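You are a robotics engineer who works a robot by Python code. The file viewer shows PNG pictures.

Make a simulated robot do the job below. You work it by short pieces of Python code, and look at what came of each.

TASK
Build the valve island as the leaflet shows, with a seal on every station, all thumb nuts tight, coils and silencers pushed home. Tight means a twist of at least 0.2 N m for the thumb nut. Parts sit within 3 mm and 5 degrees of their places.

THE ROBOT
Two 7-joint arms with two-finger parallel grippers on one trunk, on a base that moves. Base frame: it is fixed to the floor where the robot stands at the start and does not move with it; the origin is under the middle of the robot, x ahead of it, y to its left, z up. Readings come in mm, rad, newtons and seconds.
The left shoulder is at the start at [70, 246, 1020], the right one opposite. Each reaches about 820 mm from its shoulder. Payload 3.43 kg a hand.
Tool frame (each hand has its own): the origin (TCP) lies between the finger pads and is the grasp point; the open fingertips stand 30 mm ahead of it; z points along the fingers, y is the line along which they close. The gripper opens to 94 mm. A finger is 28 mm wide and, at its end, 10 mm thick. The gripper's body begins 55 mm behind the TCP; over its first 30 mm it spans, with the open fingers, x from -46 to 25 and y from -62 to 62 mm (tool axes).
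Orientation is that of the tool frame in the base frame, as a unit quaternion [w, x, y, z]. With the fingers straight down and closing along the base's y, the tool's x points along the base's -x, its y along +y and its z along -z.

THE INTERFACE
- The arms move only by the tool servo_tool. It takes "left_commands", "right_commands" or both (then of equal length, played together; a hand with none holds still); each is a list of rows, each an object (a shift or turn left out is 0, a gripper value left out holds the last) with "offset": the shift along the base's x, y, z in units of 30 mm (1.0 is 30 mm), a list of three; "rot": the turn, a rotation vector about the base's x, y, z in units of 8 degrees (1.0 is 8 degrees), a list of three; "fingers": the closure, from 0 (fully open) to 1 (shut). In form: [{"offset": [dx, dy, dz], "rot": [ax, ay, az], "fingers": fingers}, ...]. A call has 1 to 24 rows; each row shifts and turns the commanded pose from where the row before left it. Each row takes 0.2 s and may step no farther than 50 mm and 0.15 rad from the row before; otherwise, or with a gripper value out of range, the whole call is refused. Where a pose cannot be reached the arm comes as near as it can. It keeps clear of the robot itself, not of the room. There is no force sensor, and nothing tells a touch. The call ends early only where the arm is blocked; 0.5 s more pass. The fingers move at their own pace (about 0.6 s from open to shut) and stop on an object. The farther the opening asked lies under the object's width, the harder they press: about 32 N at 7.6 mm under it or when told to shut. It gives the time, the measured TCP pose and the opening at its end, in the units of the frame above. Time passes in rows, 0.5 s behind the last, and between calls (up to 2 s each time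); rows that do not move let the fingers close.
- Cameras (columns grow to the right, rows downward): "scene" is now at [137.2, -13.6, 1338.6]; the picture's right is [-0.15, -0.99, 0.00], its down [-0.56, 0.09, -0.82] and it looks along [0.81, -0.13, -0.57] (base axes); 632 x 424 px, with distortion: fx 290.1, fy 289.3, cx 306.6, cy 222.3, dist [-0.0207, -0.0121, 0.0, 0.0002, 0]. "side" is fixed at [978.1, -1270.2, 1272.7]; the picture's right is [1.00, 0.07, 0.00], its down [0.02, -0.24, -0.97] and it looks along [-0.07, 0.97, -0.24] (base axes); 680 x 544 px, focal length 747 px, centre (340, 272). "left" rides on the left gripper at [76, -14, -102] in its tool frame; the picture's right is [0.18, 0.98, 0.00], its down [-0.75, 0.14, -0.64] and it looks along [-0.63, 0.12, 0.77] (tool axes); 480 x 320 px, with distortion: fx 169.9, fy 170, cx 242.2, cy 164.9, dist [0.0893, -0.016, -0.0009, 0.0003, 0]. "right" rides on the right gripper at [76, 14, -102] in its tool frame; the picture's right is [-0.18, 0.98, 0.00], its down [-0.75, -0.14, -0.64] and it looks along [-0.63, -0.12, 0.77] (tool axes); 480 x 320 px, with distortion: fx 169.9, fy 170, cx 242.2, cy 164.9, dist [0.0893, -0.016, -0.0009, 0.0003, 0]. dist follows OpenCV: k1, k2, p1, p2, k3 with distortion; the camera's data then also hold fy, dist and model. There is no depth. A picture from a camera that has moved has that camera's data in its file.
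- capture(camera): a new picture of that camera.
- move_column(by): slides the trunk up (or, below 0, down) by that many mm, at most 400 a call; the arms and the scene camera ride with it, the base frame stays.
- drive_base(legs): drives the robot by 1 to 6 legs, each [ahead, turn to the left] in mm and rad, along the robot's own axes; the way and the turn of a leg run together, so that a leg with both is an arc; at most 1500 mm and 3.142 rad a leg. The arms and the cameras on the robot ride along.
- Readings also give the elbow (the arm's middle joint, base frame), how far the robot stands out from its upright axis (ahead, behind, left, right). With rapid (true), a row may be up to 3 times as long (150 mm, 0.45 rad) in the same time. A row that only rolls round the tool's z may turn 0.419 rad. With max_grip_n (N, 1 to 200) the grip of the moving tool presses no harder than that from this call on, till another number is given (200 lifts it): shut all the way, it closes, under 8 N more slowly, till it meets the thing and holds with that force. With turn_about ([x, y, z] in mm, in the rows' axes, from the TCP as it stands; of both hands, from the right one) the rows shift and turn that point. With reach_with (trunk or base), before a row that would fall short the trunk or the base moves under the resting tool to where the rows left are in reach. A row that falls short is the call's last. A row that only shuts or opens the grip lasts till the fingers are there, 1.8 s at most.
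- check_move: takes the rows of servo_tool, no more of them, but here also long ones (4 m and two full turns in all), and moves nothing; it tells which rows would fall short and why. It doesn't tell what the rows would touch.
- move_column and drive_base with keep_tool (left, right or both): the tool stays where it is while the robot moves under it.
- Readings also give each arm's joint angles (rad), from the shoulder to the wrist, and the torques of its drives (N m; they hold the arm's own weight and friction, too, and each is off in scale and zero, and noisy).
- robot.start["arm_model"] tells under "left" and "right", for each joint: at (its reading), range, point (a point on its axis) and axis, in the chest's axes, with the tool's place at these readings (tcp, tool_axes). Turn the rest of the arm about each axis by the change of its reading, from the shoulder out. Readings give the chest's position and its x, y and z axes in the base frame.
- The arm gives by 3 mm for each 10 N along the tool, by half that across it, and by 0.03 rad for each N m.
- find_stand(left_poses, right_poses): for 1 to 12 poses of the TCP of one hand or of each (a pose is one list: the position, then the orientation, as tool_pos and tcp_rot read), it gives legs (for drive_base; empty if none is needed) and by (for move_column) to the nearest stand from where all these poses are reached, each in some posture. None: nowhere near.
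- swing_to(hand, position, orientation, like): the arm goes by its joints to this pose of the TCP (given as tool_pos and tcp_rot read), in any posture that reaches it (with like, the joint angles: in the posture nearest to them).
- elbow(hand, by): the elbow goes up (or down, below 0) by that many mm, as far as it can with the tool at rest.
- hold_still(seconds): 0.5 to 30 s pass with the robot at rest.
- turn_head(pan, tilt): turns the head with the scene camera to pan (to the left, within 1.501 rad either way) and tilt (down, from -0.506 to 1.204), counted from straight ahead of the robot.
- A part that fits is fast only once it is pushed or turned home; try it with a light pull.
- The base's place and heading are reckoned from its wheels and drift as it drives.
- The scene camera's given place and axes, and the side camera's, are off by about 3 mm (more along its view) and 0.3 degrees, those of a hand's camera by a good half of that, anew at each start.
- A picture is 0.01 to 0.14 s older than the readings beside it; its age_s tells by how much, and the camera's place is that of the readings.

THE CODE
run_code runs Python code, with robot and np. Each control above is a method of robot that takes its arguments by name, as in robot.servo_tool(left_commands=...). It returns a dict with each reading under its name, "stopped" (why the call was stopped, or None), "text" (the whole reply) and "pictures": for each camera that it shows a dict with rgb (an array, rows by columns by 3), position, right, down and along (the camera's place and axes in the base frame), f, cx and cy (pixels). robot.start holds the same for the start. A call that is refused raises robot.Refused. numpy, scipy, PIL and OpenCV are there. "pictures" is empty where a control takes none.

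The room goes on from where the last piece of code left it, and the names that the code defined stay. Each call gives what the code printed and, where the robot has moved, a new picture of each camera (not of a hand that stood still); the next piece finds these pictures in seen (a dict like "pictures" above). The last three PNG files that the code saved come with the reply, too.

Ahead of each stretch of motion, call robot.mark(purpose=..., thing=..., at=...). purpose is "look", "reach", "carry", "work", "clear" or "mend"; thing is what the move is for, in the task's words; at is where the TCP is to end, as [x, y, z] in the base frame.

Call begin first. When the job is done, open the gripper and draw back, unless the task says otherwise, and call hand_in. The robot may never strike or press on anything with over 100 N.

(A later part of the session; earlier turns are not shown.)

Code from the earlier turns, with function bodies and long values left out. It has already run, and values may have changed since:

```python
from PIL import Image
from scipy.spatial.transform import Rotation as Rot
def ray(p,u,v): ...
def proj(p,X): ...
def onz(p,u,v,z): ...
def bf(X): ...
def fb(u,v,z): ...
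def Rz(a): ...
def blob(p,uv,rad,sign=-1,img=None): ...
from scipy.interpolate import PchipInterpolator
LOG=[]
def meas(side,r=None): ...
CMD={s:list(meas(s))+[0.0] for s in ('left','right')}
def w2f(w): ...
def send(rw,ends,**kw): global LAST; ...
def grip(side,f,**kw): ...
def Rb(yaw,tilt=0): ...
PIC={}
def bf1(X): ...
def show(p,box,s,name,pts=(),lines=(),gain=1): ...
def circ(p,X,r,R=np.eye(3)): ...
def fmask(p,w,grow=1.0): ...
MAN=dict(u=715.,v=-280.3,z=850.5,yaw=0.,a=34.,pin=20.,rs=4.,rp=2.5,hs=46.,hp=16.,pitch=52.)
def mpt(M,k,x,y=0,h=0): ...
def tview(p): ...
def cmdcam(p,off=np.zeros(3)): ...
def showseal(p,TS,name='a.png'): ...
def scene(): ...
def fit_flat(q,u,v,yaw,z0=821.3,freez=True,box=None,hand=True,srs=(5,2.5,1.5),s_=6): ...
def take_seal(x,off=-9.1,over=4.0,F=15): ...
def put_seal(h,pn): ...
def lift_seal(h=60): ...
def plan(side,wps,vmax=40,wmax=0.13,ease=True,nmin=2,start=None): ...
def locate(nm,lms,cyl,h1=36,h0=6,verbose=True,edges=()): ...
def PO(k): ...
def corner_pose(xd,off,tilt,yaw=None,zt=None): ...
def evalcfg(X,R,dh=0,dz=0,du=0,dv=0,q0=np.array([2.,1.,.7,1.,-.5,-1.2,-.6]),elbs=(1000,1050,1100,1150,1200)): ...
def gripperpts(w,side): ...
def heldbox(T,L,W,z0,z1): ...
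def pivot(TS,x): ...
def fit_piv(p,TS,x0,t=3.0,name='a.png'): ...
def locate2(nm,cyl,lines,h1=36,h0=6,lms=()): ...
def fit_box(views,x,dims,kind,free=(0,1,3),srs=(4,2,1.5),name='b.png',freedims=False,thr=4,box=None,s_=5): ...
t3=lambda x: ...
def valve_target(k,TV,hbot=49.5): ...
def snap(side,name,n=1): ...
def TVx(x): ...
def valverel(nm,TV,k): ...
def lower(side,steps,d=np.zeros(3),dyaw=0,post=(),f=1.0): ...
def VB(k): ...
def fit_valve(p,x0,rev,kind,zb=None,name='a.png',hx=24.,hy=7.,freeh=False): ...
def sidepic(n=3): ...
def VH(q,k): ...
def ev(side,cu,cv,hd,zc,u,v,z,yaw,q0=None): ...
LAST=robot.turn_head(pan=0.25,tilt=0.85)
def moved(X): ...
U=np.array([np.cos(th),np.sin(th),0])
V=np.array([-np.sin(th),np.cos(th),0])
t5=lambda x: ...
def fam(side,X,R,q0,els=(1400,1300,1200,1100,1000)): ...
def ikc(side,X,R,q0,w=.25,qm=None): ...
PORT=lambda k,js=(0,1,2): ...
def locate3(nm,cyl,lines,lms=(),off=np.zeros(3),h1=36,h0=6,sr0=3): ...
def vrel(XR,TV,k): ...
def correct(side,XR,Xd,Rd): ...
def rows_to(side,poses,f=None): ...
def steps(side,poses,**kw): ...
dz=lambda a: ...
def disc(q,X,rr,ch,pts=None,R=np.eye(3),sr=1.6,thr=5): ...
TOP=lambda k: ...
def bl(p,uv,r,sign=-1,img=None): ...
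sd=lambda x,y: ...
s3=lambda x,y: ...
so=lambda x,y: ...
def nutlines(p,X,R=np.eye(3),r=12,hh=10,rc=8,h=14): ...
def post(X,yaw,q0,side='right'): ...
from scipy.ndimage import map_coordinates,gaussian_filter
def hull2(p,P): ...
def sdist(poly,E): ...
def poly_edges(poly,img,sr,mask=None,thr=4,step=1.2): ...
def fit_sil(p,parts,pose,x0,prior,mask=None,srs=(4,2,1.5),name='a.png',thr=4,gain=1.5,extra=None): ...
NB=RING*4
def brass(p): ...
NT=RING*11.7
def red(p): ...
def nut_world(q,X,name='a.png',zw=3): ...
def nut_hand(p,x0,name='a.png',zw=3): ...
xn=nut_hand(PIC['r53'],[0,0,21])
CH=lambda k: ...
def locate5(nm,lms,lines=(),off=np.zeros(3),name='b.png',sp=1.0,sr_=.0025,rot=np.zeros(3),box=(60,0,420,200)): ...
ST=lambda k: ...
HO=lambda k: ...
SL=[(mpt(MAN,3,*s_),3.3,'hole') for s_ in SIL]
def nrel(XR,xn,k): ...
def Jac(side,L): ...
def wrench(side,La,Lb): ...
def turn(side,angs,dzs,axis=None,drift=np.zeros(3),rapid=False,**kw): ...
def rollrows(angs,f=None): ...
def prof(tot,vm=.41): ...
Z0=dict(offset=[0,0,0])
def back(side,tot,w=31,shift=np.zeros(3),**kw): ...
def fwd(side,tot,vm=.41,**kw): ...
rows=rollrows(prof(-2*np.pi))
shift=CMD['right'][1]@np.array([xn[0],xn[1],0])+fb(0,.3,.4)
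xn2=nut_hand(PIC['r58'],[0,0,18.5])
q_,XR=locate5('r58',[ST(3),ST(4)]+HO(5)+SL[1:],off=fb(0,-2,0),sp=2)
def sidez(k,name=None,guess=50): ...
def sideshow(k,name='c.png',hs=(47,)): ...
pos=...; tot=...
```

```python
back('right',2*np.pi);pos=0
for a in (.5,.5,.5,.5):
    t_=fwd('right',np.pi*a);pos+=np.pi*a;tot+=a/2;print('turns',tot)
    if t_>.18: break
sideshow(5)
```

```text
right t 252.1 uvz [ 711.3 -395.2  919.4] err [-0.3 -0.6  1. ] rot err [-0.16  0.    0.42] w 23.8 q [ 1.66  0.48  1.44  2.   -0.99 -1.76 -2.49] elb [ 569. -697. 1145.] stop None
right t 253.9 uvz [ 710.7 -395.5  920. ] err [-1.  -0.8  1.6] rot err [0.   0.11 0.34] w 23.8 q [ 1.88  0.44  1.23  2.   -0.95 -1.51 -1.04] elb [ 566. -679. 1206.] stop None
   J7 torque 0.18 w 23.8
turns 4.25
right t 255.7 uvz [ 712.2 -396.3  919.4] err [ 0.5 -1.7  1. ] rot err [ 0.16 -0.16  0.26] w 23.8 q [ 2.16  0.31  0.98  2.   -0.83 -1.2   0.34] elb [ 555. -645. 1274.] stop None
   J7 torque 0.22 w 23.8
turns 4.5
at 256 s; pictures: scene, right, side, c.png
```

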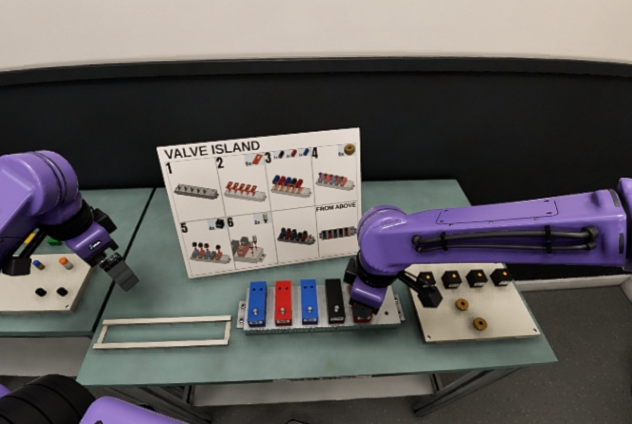

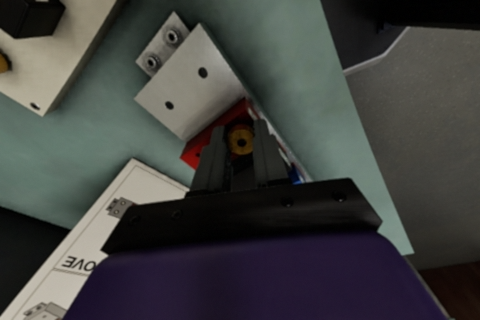

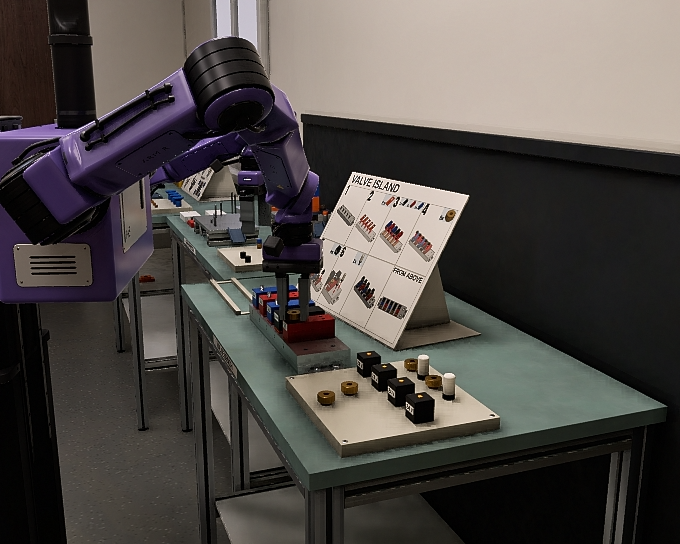

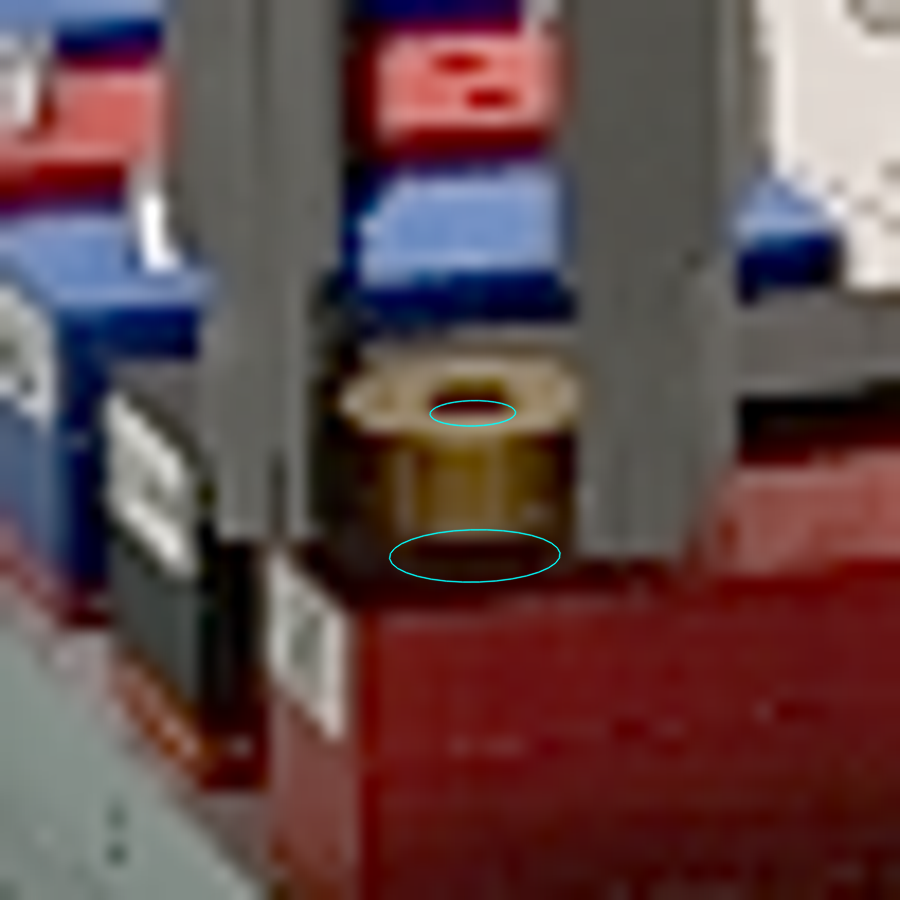

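```python
for i in range(5):
    r=robot.capture(camera='right');print(r.get('time'),r.get('right_joint torques'))
print([ (L['time'],L['right_joint torques'][6]) for L in LOG[-22:]])
print([L['right_joint torques'][6] for L in LOG[-40:-22]])
```

```text
None None
None None
None None
None None
None None
[(197.1, 0.01), (200.8, -0.06), (201.9, -0.07), (203.1, -0.03), (205.4, -0.06), (206.4, 0.04), (209.3, 0.0), (212.8, 0.01), (214.2, 0.06), (219.9, -0.02), (222.3, 0.08), (224.7, 0.05), (229.7, 0.0), (232.1, -0.02), (235.2, -0.01), (241.0, -0.04), (243.3, 0.03), (244.9, 0.09), (247.2, 0.06), (252.1, 0.03), (253.9, 0.18), (255.7, 0.22)]
[-0.01, -0.05, 0.0, -0.06, -0.04, -0.02, 0.01, -0.03, -0.02, -0.02, -0.03, -0.01, -0.01, 0.0, -0.01, -0.04, -0.05, -0.05]
at 256 s; pictures: none, as the robot has not moved
```

```python
send({'right':[dict(fingers=1.0)]+rollrows([.1,.2,.2,.2,.1])},{'right':[CMD['right'][0],Rz(-.8)@CMD['right'][1],1.0]},max_grip_n=200);pos+=.8
print(LAST['right_joint torques'],LAST['right_grip_width'])
sideshow(5)
```

```text
right t 257.4 uvz [ 712.  -396.6  919.4] err [ 0.4 -2.   1. ] rot err [-0.13 -0.3   0.51] w 23.6 q [ 2.31  0.2   0.85  2.   -0.7  -1.04  0.99] elb [ 547. -612. 1306.] stop None
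[12.97, 2.51, 5.46, -4.05, 0.28, 0.19, 0.23] 23.6
at 257 s; pictures: scene, right, side, c.png
```

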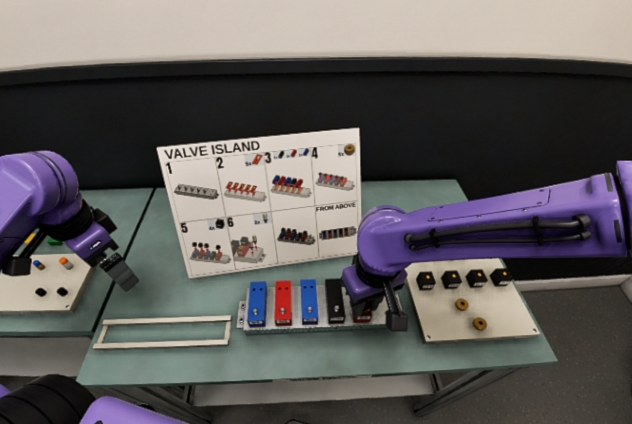

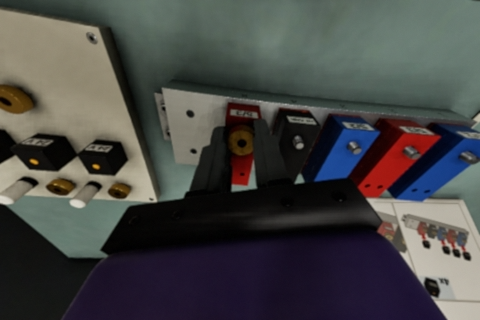

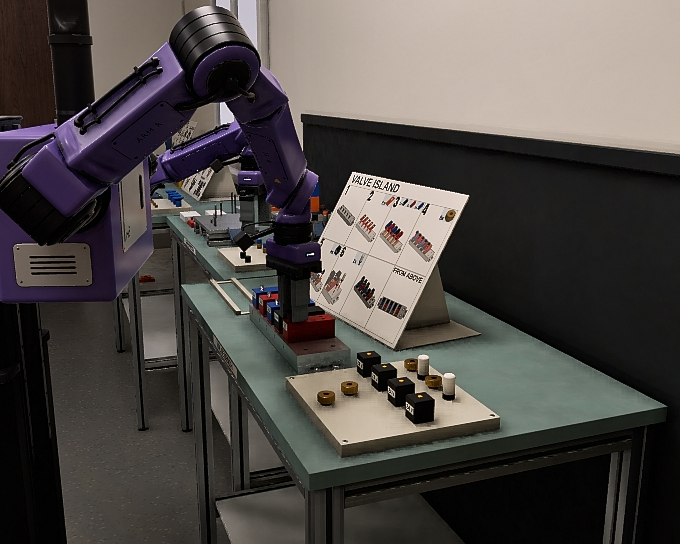

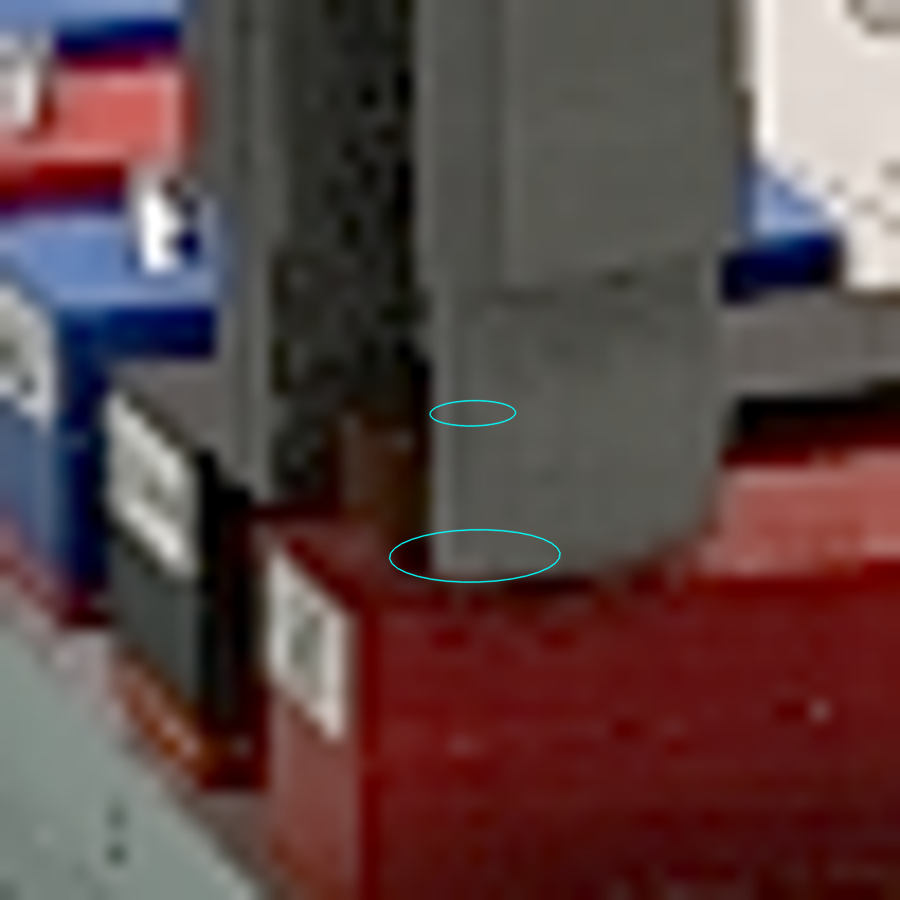

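```python
for i in range(3):
    r=robot.hold_still(seconds=.5);X,R=meas('right',r);print(r['time'],r['right_joint torques'],r['right_joint angles'][6],np.degrees(Rot.from_matrix(R@CMD['right'][1].T).as_rotvec()).round(2))
snap('right','r59',4);show(PIC['r59'],(205,95,280,180),11,'a.png',gain=2.0)
```

```text
257.9 [12.83, 2.48, 5.81, -4.59, 0.03, 0.11, 0.14] 0.991 [-0.07 -0.15  0.26]
258.4 [12.82, 3.16, 5.93, -4.59, -0.07, 0.06, 0.12] 0.993 [-0.07 -0.15  0.22]
258.9 [12.93, 3.13, 5.95, -4.75, -0.11, 0.07, 0.11] 0.993 [-0.07 -0.15  0.22]
at 259 s; pictures: scene, side, a.png
```

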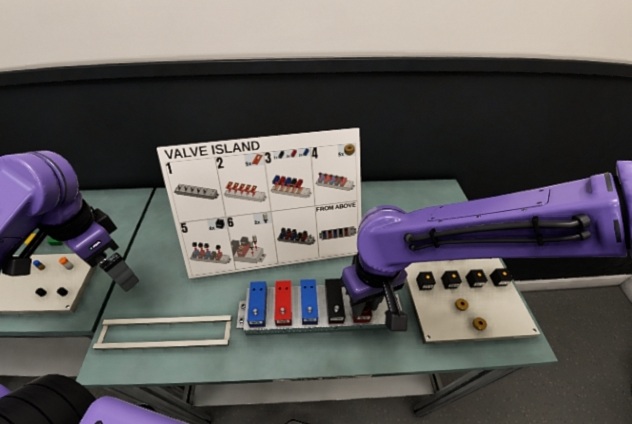

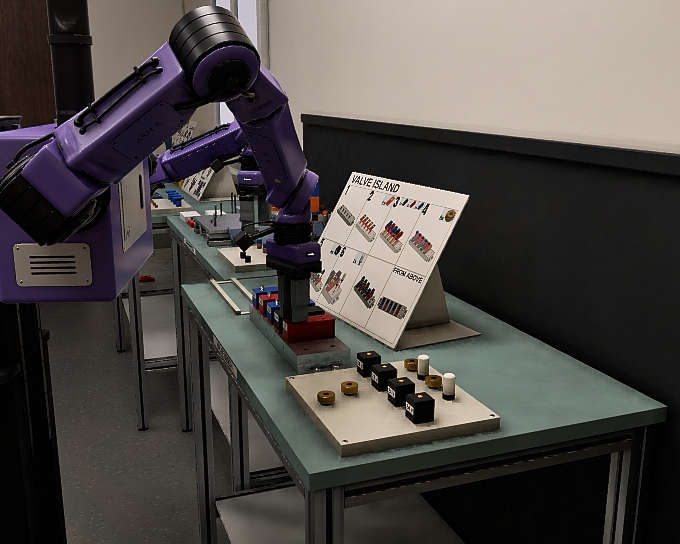

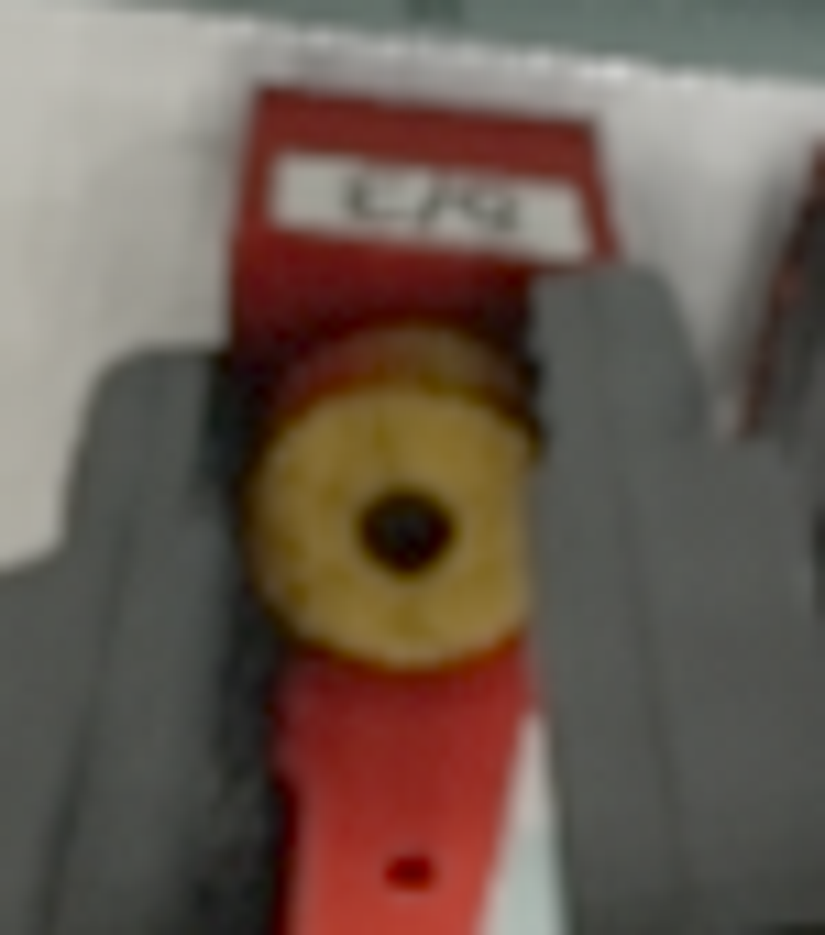

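```python
def nuttop(p,xn,n=240,r=13):
    T=tview(p);g=np.linspace(-r,r,n);xx,yy=np.meshgrid(g,g);P=np.c_[xn[0]-yy.ravel(),xn[1]+xx.ravel(),np.full(n*n,xn[2])];uv=proj(T,P)
    return np.stack([map_coordinates(p['rgb'][...,c].astype(float),[uv[:,1],uv[:,0]],order=3).reshape(n,n) for c in range(3)],-1)
snap('right','r59',16);xa=nut_hand(PIC['r59'],[0,0,22],name=None)
send({'right':rollrows([.2,.41])},{'right':[CMD['right'][0],Rz(-.61)@CMD['right'][1],1.0]});pos+=.61
print(LAST['right_joint torques'],LAST['right_grip_width'])
snap('right','r60',16);xb=nut_hand(PIC['r60'],[0,0,22],name=None)
def enh(a):
    g=a[...,:2].mean(2);d=g/gaussian_filter(g,22);return np.clip(128+(d-1)*700,0,255).astype(np.uint8)
A_,B_=nuttop(PIC['r59'],xa,400),nuttop(PIC['r60'],xb,400)
Image.fromarray(np.vstack([np.hstack([np.clip(A_*2,0,255),np.clip(B_*2,0,255)]).astype(np.uint8),np.hstack([enh(A_),enh(B_)])[...,None].repeat(3,2)])).save('a.png')
```

```text
fit [ 0.35  0.07 22.   -0.11  0.43 -0.04] rms 0.21 [39, 23]
right t 259.9 uvz [ 712.3 -396.7  919.4] err [ 0.7 -2.1  1. ] rot err [-0.11 -0.01  0.3 ] w 23.6 q [ 2.41  0.09  0.76  2.   -0.55 -0.93  1.46] elb [ 538. -580. 1329.] stop None
[11.73, 2.91, 5.04, -3.69, 0.39, 0.5, 0.22] 23.6
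fit [ 0.79  0.12 22.   -0.12  0.61 -0.06] rms 0.29 [33, 23]
at 260 s; pictures: scene, right, side, a.png
```

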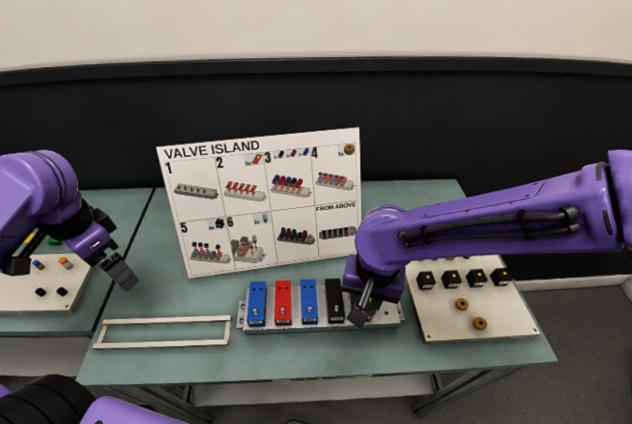

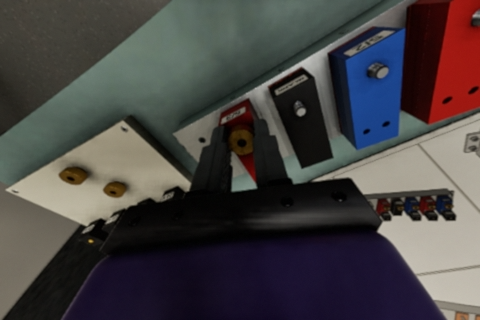

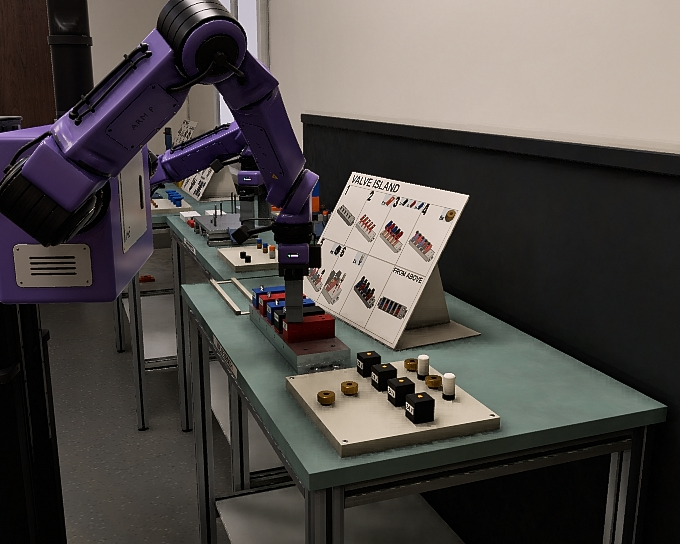

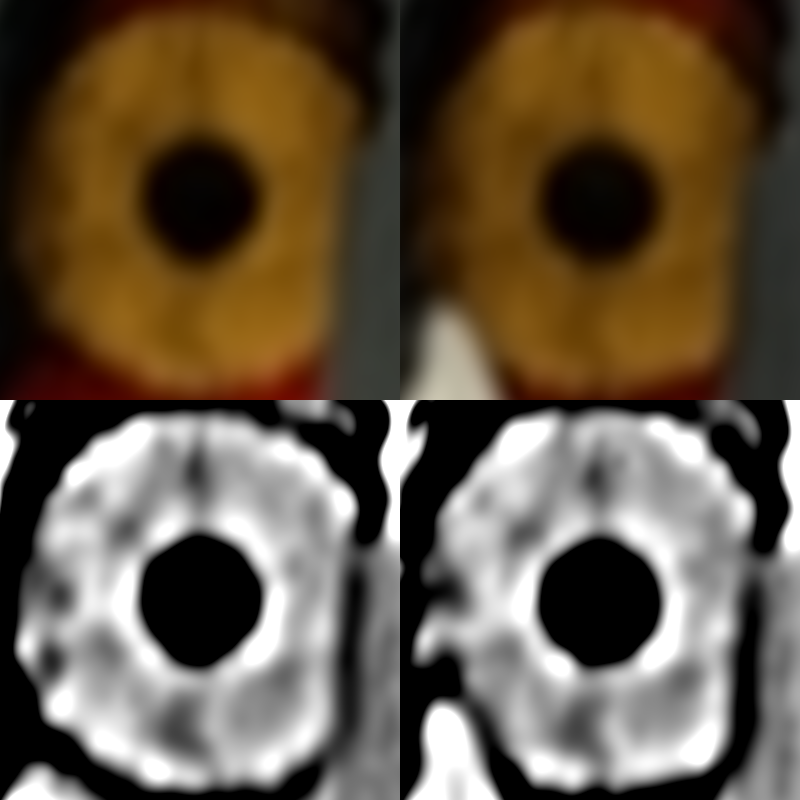

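```python
print([(L['time'],list(L['pictures'].keys())) for L in LOG[-8:]])
ims=[]
for nm,zz in (('r52',21),('r53',21),('r55',21),('r56',21),('r58',18.5),('r59',22),('r60',22)):
    xx=[-.4,.1,zz] if nm<'r59' else (xa if nm=='r59' else xb)
    A_=nuttop(PIC[nm],xx,260);ims.append(np.vstack([np.clip(A_*150/np.median(A_[...,0]),0,255).astype(np.uint8),enh(A_)[...,None].repeat(3,2)]))
Image.fromarray(np.hstack(ims)).save('a.png')
show(PIC['r60'],(40,150,140,210),10,'b.png',gain=2)
```

```text
[(243.3, []), (244.9, []), (247.2, []), (252.1, []), (253.9, []), (255.7, []), (257.4, []), (259.9, [])]
at 260 s; pictures: a.png, b.png
```

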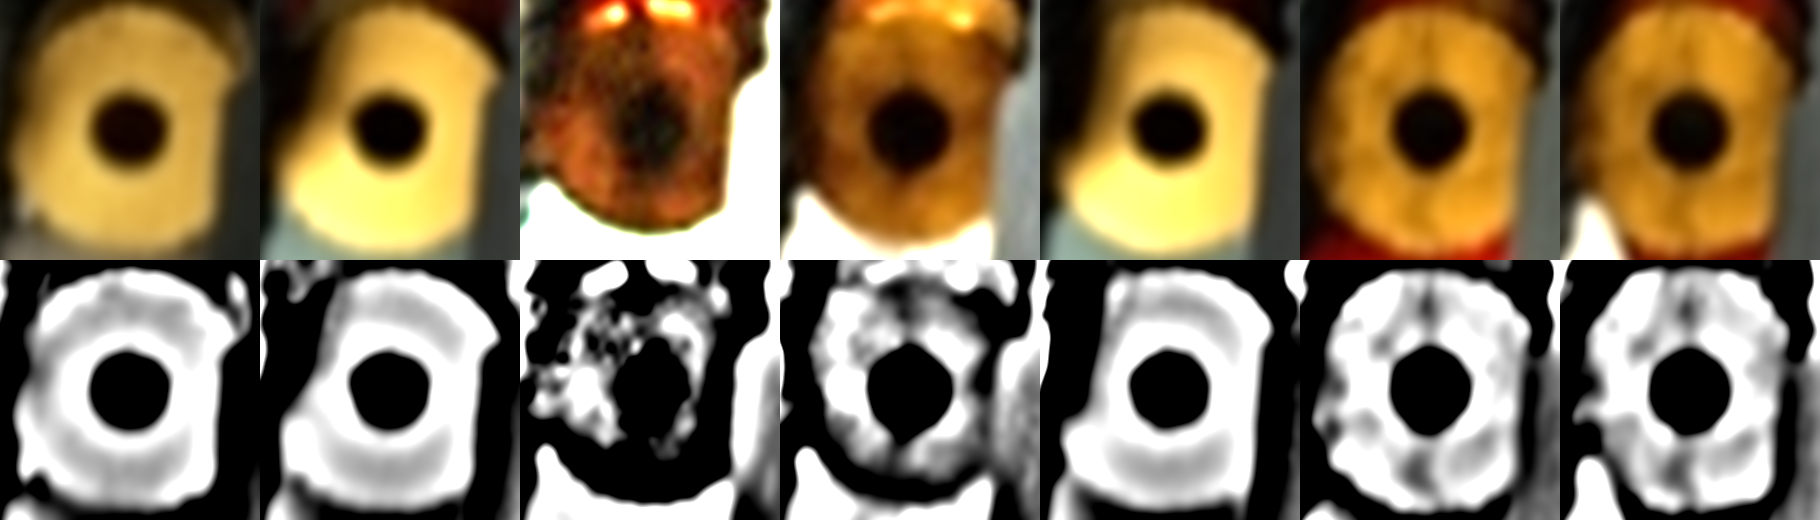

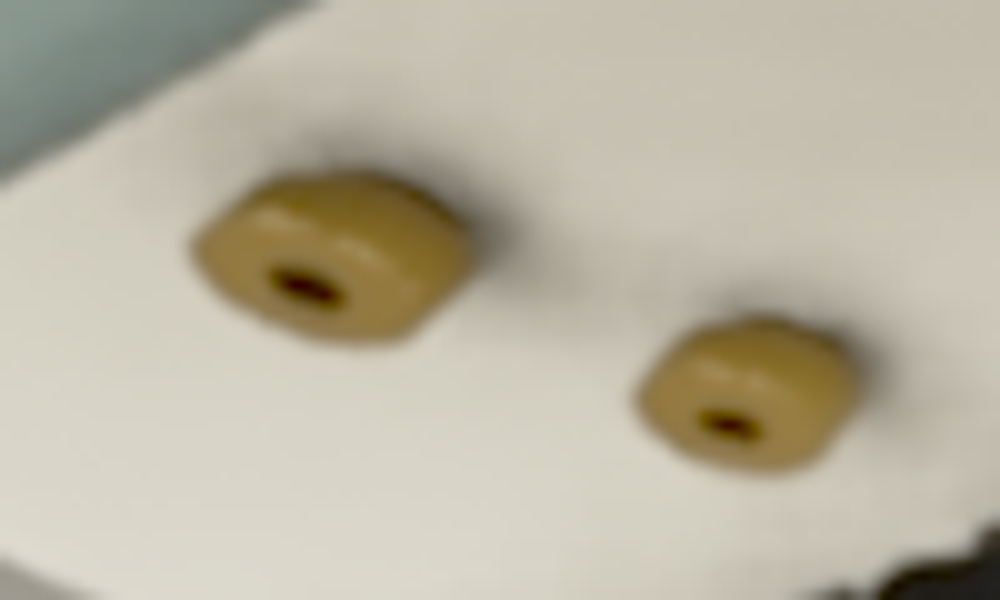

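```python
rest=2*np.pi-pos;print(rest)
fwd('right',rest);pos=2*np.pi
print(LAST['right_joint torques'])
snap('right','r61',6)
def nut_h(nm,k,lms,off,zt,name='a.png'):
    q,XR=locate5(nm,lms,off=off,sp=2,name=None);q['w']=PIC[nm]['w']
    S_=mpt(MAN,k,0,0,zt);ax=XR[1][:,1]
    x=fit_sil(q,[(NT,red(q),.4),(NB,-red(q),.5)],lambda x:(S_+[0,0,x[0]]+ax*x[1],np.eye(3)),[0,0],lambda x:[x[1]*.1],fmask(q,q['w'],0),name=name,srs=(3,2,1.5));print(nm,'nut top',round(zt+x[0],2));return zt+x[0]
L5=[ST(3),ST(4)]+HO(5)+SL[1:]
nut_h('r54',5,L5,fb(0,-2,0),52.4,None);nut_h('r57',5,L5,fb(0,-2,2.3),51,None);nut_h('r58',5,L5,fb(0,-2,-1),51,None);nut_h('r61',5,L5,fb(0,-2,0),47)
sideshow(5)
```

```text
1.731592653589793
right t 262.1 uvz [ 712.4 -396.4  919.8] err [ 0.7 -1.7  1.4] rot err [-0.08  0.24  0.09] w 23.3 q [ 2.67 -0.24  0.56  2.    0.08 -0.73  2.62] elb [ 509. -478. 1364.] stop None
   J7 torque 0.06 w 23.3
[10.43, 6.19, 0.43, -4.42, 0.0, -0.06, 0.06]
r54 true-cmd [ 0.  -2.3 -0.1] rot [-0.15  0.03 -0.2 ] res px [[0.1, -0.0], [-0.1, -0.1], [-0.0, -0.4], [0.1, -0.4], [-0.0, 0.7]]
fit [ 0.14  0.24  0.52 -0.35] rms 0.26 [33, 23]
r54 nut top 52.54
r57 true-cmd [-0.2 -2.4  2.3] rot [-0.11 -0.04  0.3 ] res px [[-0.0, 0.2], [-0.1, -0.3], [-0.0, -0.9], [0.1, -0.8], [0.2, 0.3]]
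fit [ 0.72  0.21  0.52 -0.32] rms 0.36 [34, 23]
r57 nut top 51.72
r58 true-cmd [-0.2 -2.3 -1. ] rot [-0.14  0.    0.02] res px [[0.0, 0.1], [-0.1, -0.2], [0.0, -0.8], [0.2, -0.7], [0.1, 0.6]]
fit [ 0.31  0.13  0.52 -0.35] rms 0.15 [36, 24]
r58 nut top 51.31
r61 true-cmd [-0.2 -2.4  0.1] rot [-0.08  0.03  0.  ] res px [[-0.0, 0.1], [0.0, -0.1], [-0.0, -1.0], [0.3, -0.8], [-0.0, 0.4]]
fit [ 0.49  0.05  0.53 -0.21] rms 0.39 [33, 23]
r61 nut top 47.49
at 262 s; pictures: scene, right, side, a.png, c.png
```

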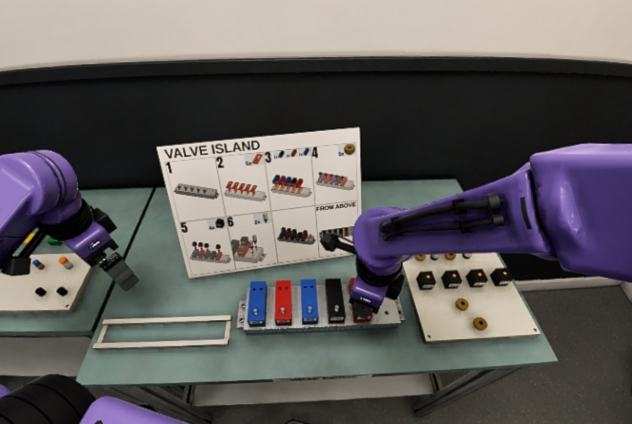

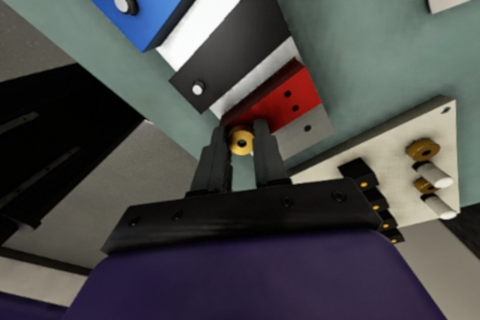

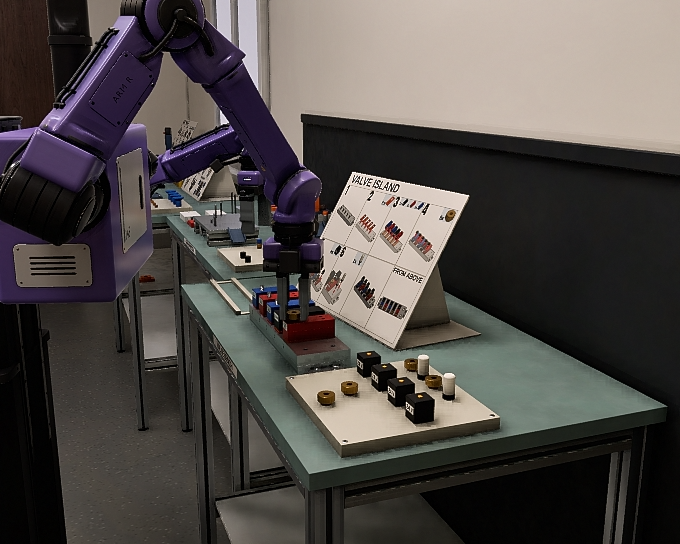

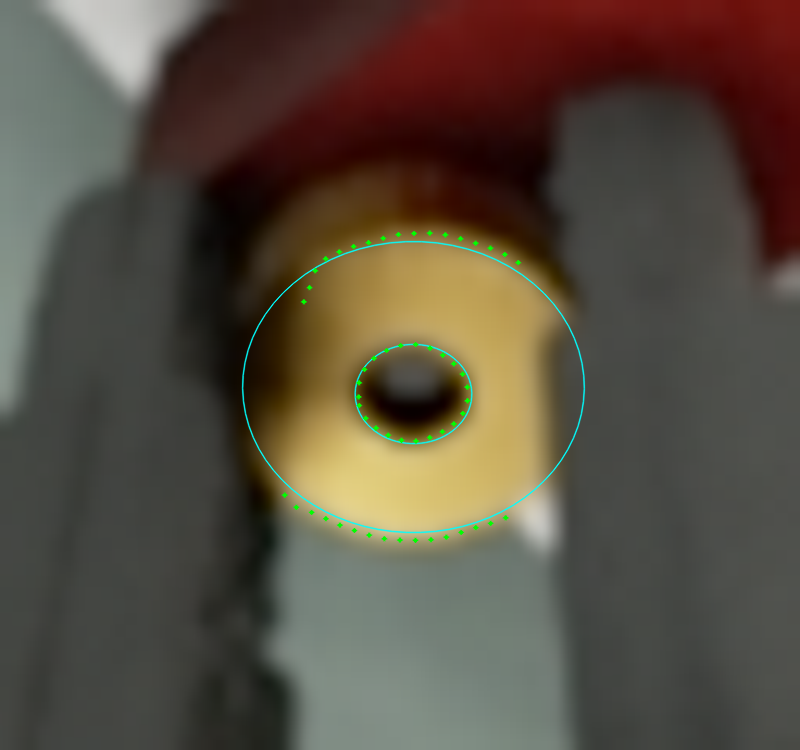

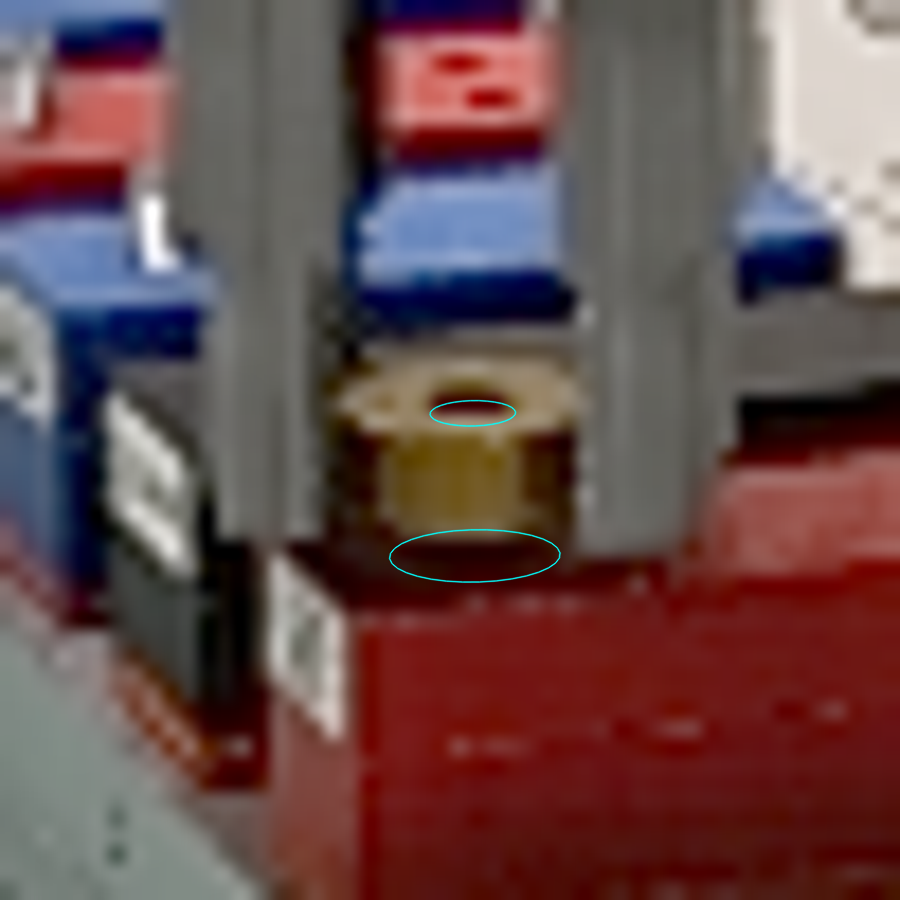

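```python
t0=LAST['time']
send({'right':rollrows([.08,.08])},{'right':[CMD['right'][0],Rz(-.16)@CMD['right'][1],1.0]});pos+=.16
print(LAST['time']-t0,LAST['right_joint torques'],LAST['right_grip_width'])
print(LAST['text'][:300])
```

```text
right t 263.0 uvz [ 712.4 -396.4  919.7] err [ 0.7 -1.7  1.3] rot err [0.1  0.23 0.82] w 23.4 q [ 2.69 -0.26  0.54  2.    0.15 -0.73  2.71] elb [ 501. -468. 1363.] stop None
0.8999999999999773 [9.39, 5.41, -0.29, -4.13, 0.37, 0.09, 0.45] 23.4
time: 263.0
left_tool_pos: [664.4, 392.4, 985.8]
left_tcp_rot: [-0.001, 0.088, 0.996, 0.002]
left_grip_width: 91.8
left_joint angles: [2.349, 1.997, 1.103, 2.306, -0.59, -2.567, 1.082]
left_joint torques: [4.04, -7.76, 7.08, 0.99, 0.04, -0.07, 0.01]
left_elbow: [354.7, 434.0, 1048.7]
right_tool_pos:
at 263 s; pictures: scene, right, side
```

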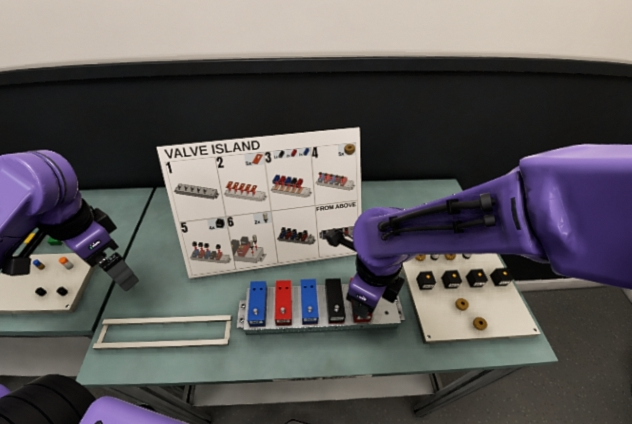

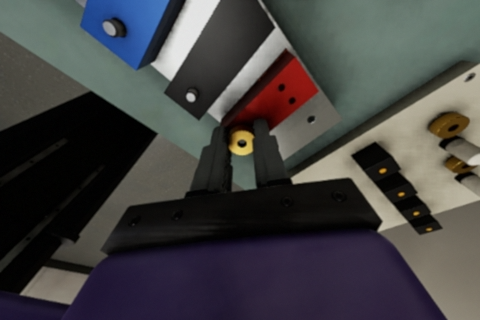

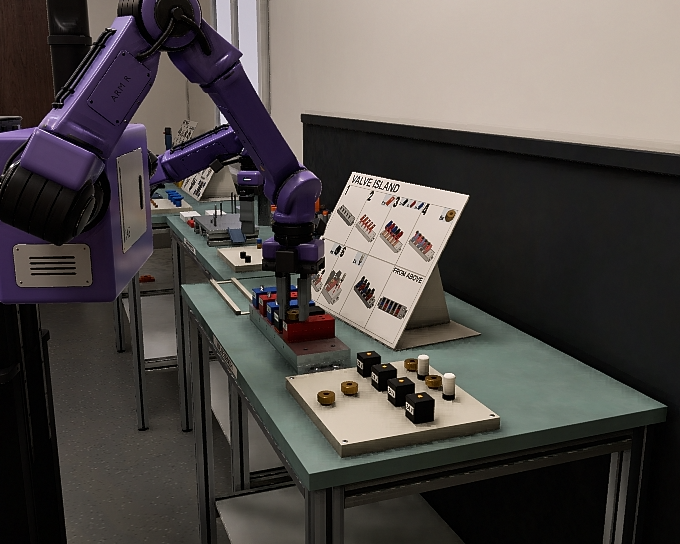

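```python
q_=cmdcam(PIC['r52']);X=nut_world(q_,onz(q_,297,160,849.8),name='a.png');N2=X
qq,_=locate5('r60',[ST(2),ST(3),ST(4)]+HO(3),off=fb(0,-2,0),sp=2,name=None)
for uv in ((70.3,178.3),(112.7,192)): print(bf1(onz(qq,*bl(qq,uv,3),849.8)))
def yawof(R):
    x=-R[:,0];return np.degrees(np.arctan2(x@V,x@U))
def plan2(side,wps,yaw0,vmax=35,wmax=.28,start=None):
    """wps: (X,yaw (unwrapped, deg),fingers[,vmax]); upright tool"""
    X0,Ra,f0=start or CMD[side];Xs=[np.array(X0,float)];ys=[yaw0];fs=[f0];T=[0]
    for w_ in wps:
        X,y,f=w_[:3];vm=w_[3] if len(w_)>3 else vmax;X=Xs[-1] if X is None else np.array(X,float);y=ys[-1] if y is None else y
        T.append(T[-1]+max(np.linalg.norm(X-Xs[-1])/vm,abs(np.radians(y-ys[-1]))/wmax,1e-3));Xs.append(X);ys.append(y);fs.append(fs[-1] if f is None else f)
    T=np.array(T);B=np.array([U,V,[0,0,1.]]);pc=PchipInterpolator(T,np.array(Xs)@B.T);py=PchipInterpolator(T,ys)
    n=int(np.ceil(T[-1]+1.2));w=np.ones(n);w[0]=.6;w[-1]=.4;w[-2]=.8;t=np.clip(np.cumsum(w)/w.sum()*T[-1],0,T[-1])
    return [(x,Rb(y),f) for x,y,f in zip(pc(t)@B,py(t),np.interp(t,T,fs))]
def chk2(side,poses):
    rows,e=rows_to(side,poses);t=robot.check_move(**{side+'_commands':rows[:24]})['text']
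    print(len(rows),'max step',max(np.linalg.norm(r['offset'])*30 for r in rows).round(1),'max turn',max(np.linalg.norm(r['rot'])*np.radians(8) for r in rows).round(2),t);return 'every row' in t
Y=yawof(CMD['right'][1]);print(Y)
X0=CMD['right'][0].copy();G=N2*[1,1,0]
s0=[X0,CMD['right'][1],w2f(34)]
poses=plan2('right',[(X0+[0,0,26],Y+12,None,18),(fb(718,-490,948),-25,w2f(36)),(G+fb(0,8,915),72,None),(G+[0,0,890],90,None,20),(G+[0,0,870.3],90,None,11)],Y,start=s0)
chk2('right',poses)
for p_ in poses: print(bf(p_[0]),round(yawof(p_[1])),end='; ')
```

```text
fit [ 919.45 -243.23  849.8     0.6     0.16] rms 0.22 [22, 3]
[ 727.5 -612.7  849.8]
r60 true-cmd [ 0.1 -2.7 -0.6] rot [-0.01 -0.02  0.04] res px [[-0.1, -0.0], [0.0, 0.0], [0.3, -0.0], [0.2, 0.0]]
[ 681.1 -634.1  849.8]
[ 723.9 -613.9  849.8]
-126.16732472209318
18 max step 22.0 max turn 0.3 every row is in reach
[ 712. -395.  932.] -122; [ 712. -395.  945.] -113; [ 712. -401.  946.] -101; [ 713. -415.  947.] -87; [ 714. -434.  947.] -70; [ 716. -456.  948.] -53; [ 717. -477.  948.] -36; [ 718. -496.  948.] -20; [ 720. -515.  946.] -4; [ 722. -537.  943.] 12; [ 724. -558.  938.] 27; [ 726. -578.  931.] 43; [ 727. -594.  924.] 58; [ 727. -605.  915.] 72; [ 727. -612.  896.] 88; [ 727. -613.  881.] 90; [ 727. -613.  873.] 90; [ 727. -613.  870.] 90;
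at 263 s; pictures: scene, side, a.png
```

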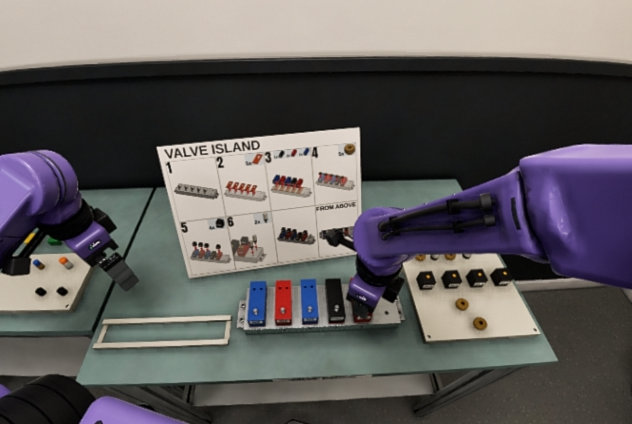

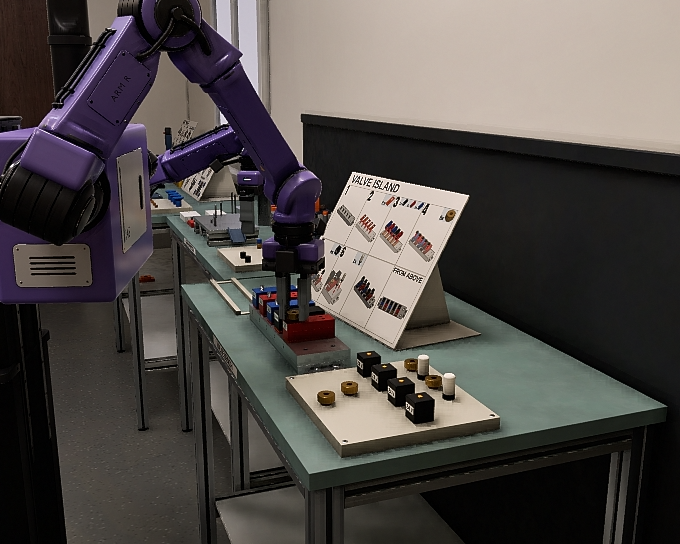

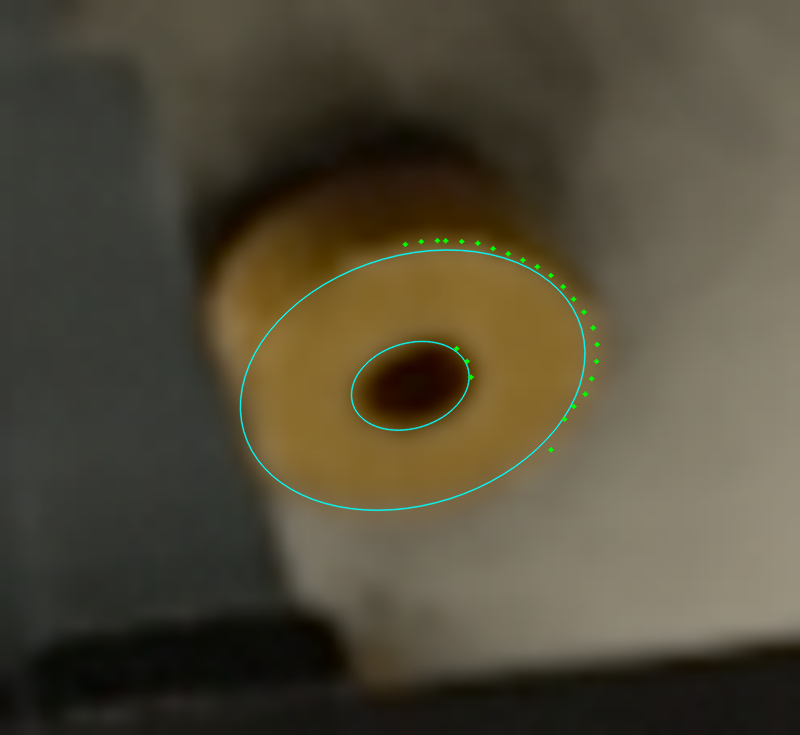

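```python
robot.mark(purpose='clear',thing='thumb nut on station 5',at=(X0+[0,0,26]).tolist())
grip('right',w2f(34))
robot.mark(purpose='reach',thing='thumb nut for station 4',at=(G+[0,0,870.3]).tolist())
steps('right',poses,rapid=True)
snap('right','r62',4)
def nut_hand2(p,x0,name='a.png',zw=3):
    """nut in the tool frame, by its bore (the top face may be in shade)"""
    T=tview(p);B=np.diag([-1.,1,-1]);img=np.log(red(p)+12)*70
    c=proj(T,x0)[0];g=gaussian_filter(img,1.5)-gaussian_filter(img,5);xi,yi=np.round(c).astype(int);W=g[yi-6:yi+7,xi-5:xi+6];j=np.unravel_index(W.argmin(),W.shape)
    r=ray(T,xi-5+j[1],yi-6+j[0]);X=T['position']+r*(x0[2]-T['position'][2])/r[2]
    return fit_sil(T,[(NB,-img,.5)],lambda x:(x[:3],B),X,lambda x:[(x[2]-x0[2])*zw],None,name=name,srs=(2,1.5),thr=2,extra=lambda X,R:[circ(T,X,12,R),circ(T,X-10*R[:,2],12,R)])
xn=nut_hand2(PIC['r62'],[0,0,21])
if abs(xn[0])<1.6 and abs(xn[1])<3:
    grip('right',1.0,max_grip_n=25)
    snap('right','r63',4);xn=nut_hand2(PIC['r63'],[0,0,21])
nut_hand2(PIC['r53'],[0,0,21],name=None)
Image.fromarray(PIC['r62']['rgb'].astype(np.uint8)).resize((960,640),Image.BICUBIC).save('b.png')
```

```text
right t 264.1 uvz [ 711.5 -395.6  918. ] err [-0.2 -1.  -0.4] rot err [0.1  0.23 0.17] w 34.6 q [ 2.69 -0.27  0.54  2.    0.16 -0.72  2.72] elb [ 508. -465. 1364.] stop None
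right t 268.1 uvz [ 727.1 -612.   871.2] err [-0.4  0.7  0.9] rot err [ 0.    0.   -0.22] w 35.7 q [ 2.07  0.85  0.79  1.94 -1.02 -1.3  -0.59] elb [ 467. -763. 1210.] stop None
fit [ 2.8   1.09 21.   -0.32] rms 0.13 [24]
fit [-0.42  0.07 21.   -1.  ] rms 0.12 [23]
at 268 s; pictures: scene, right, side, a.png, b.png
```

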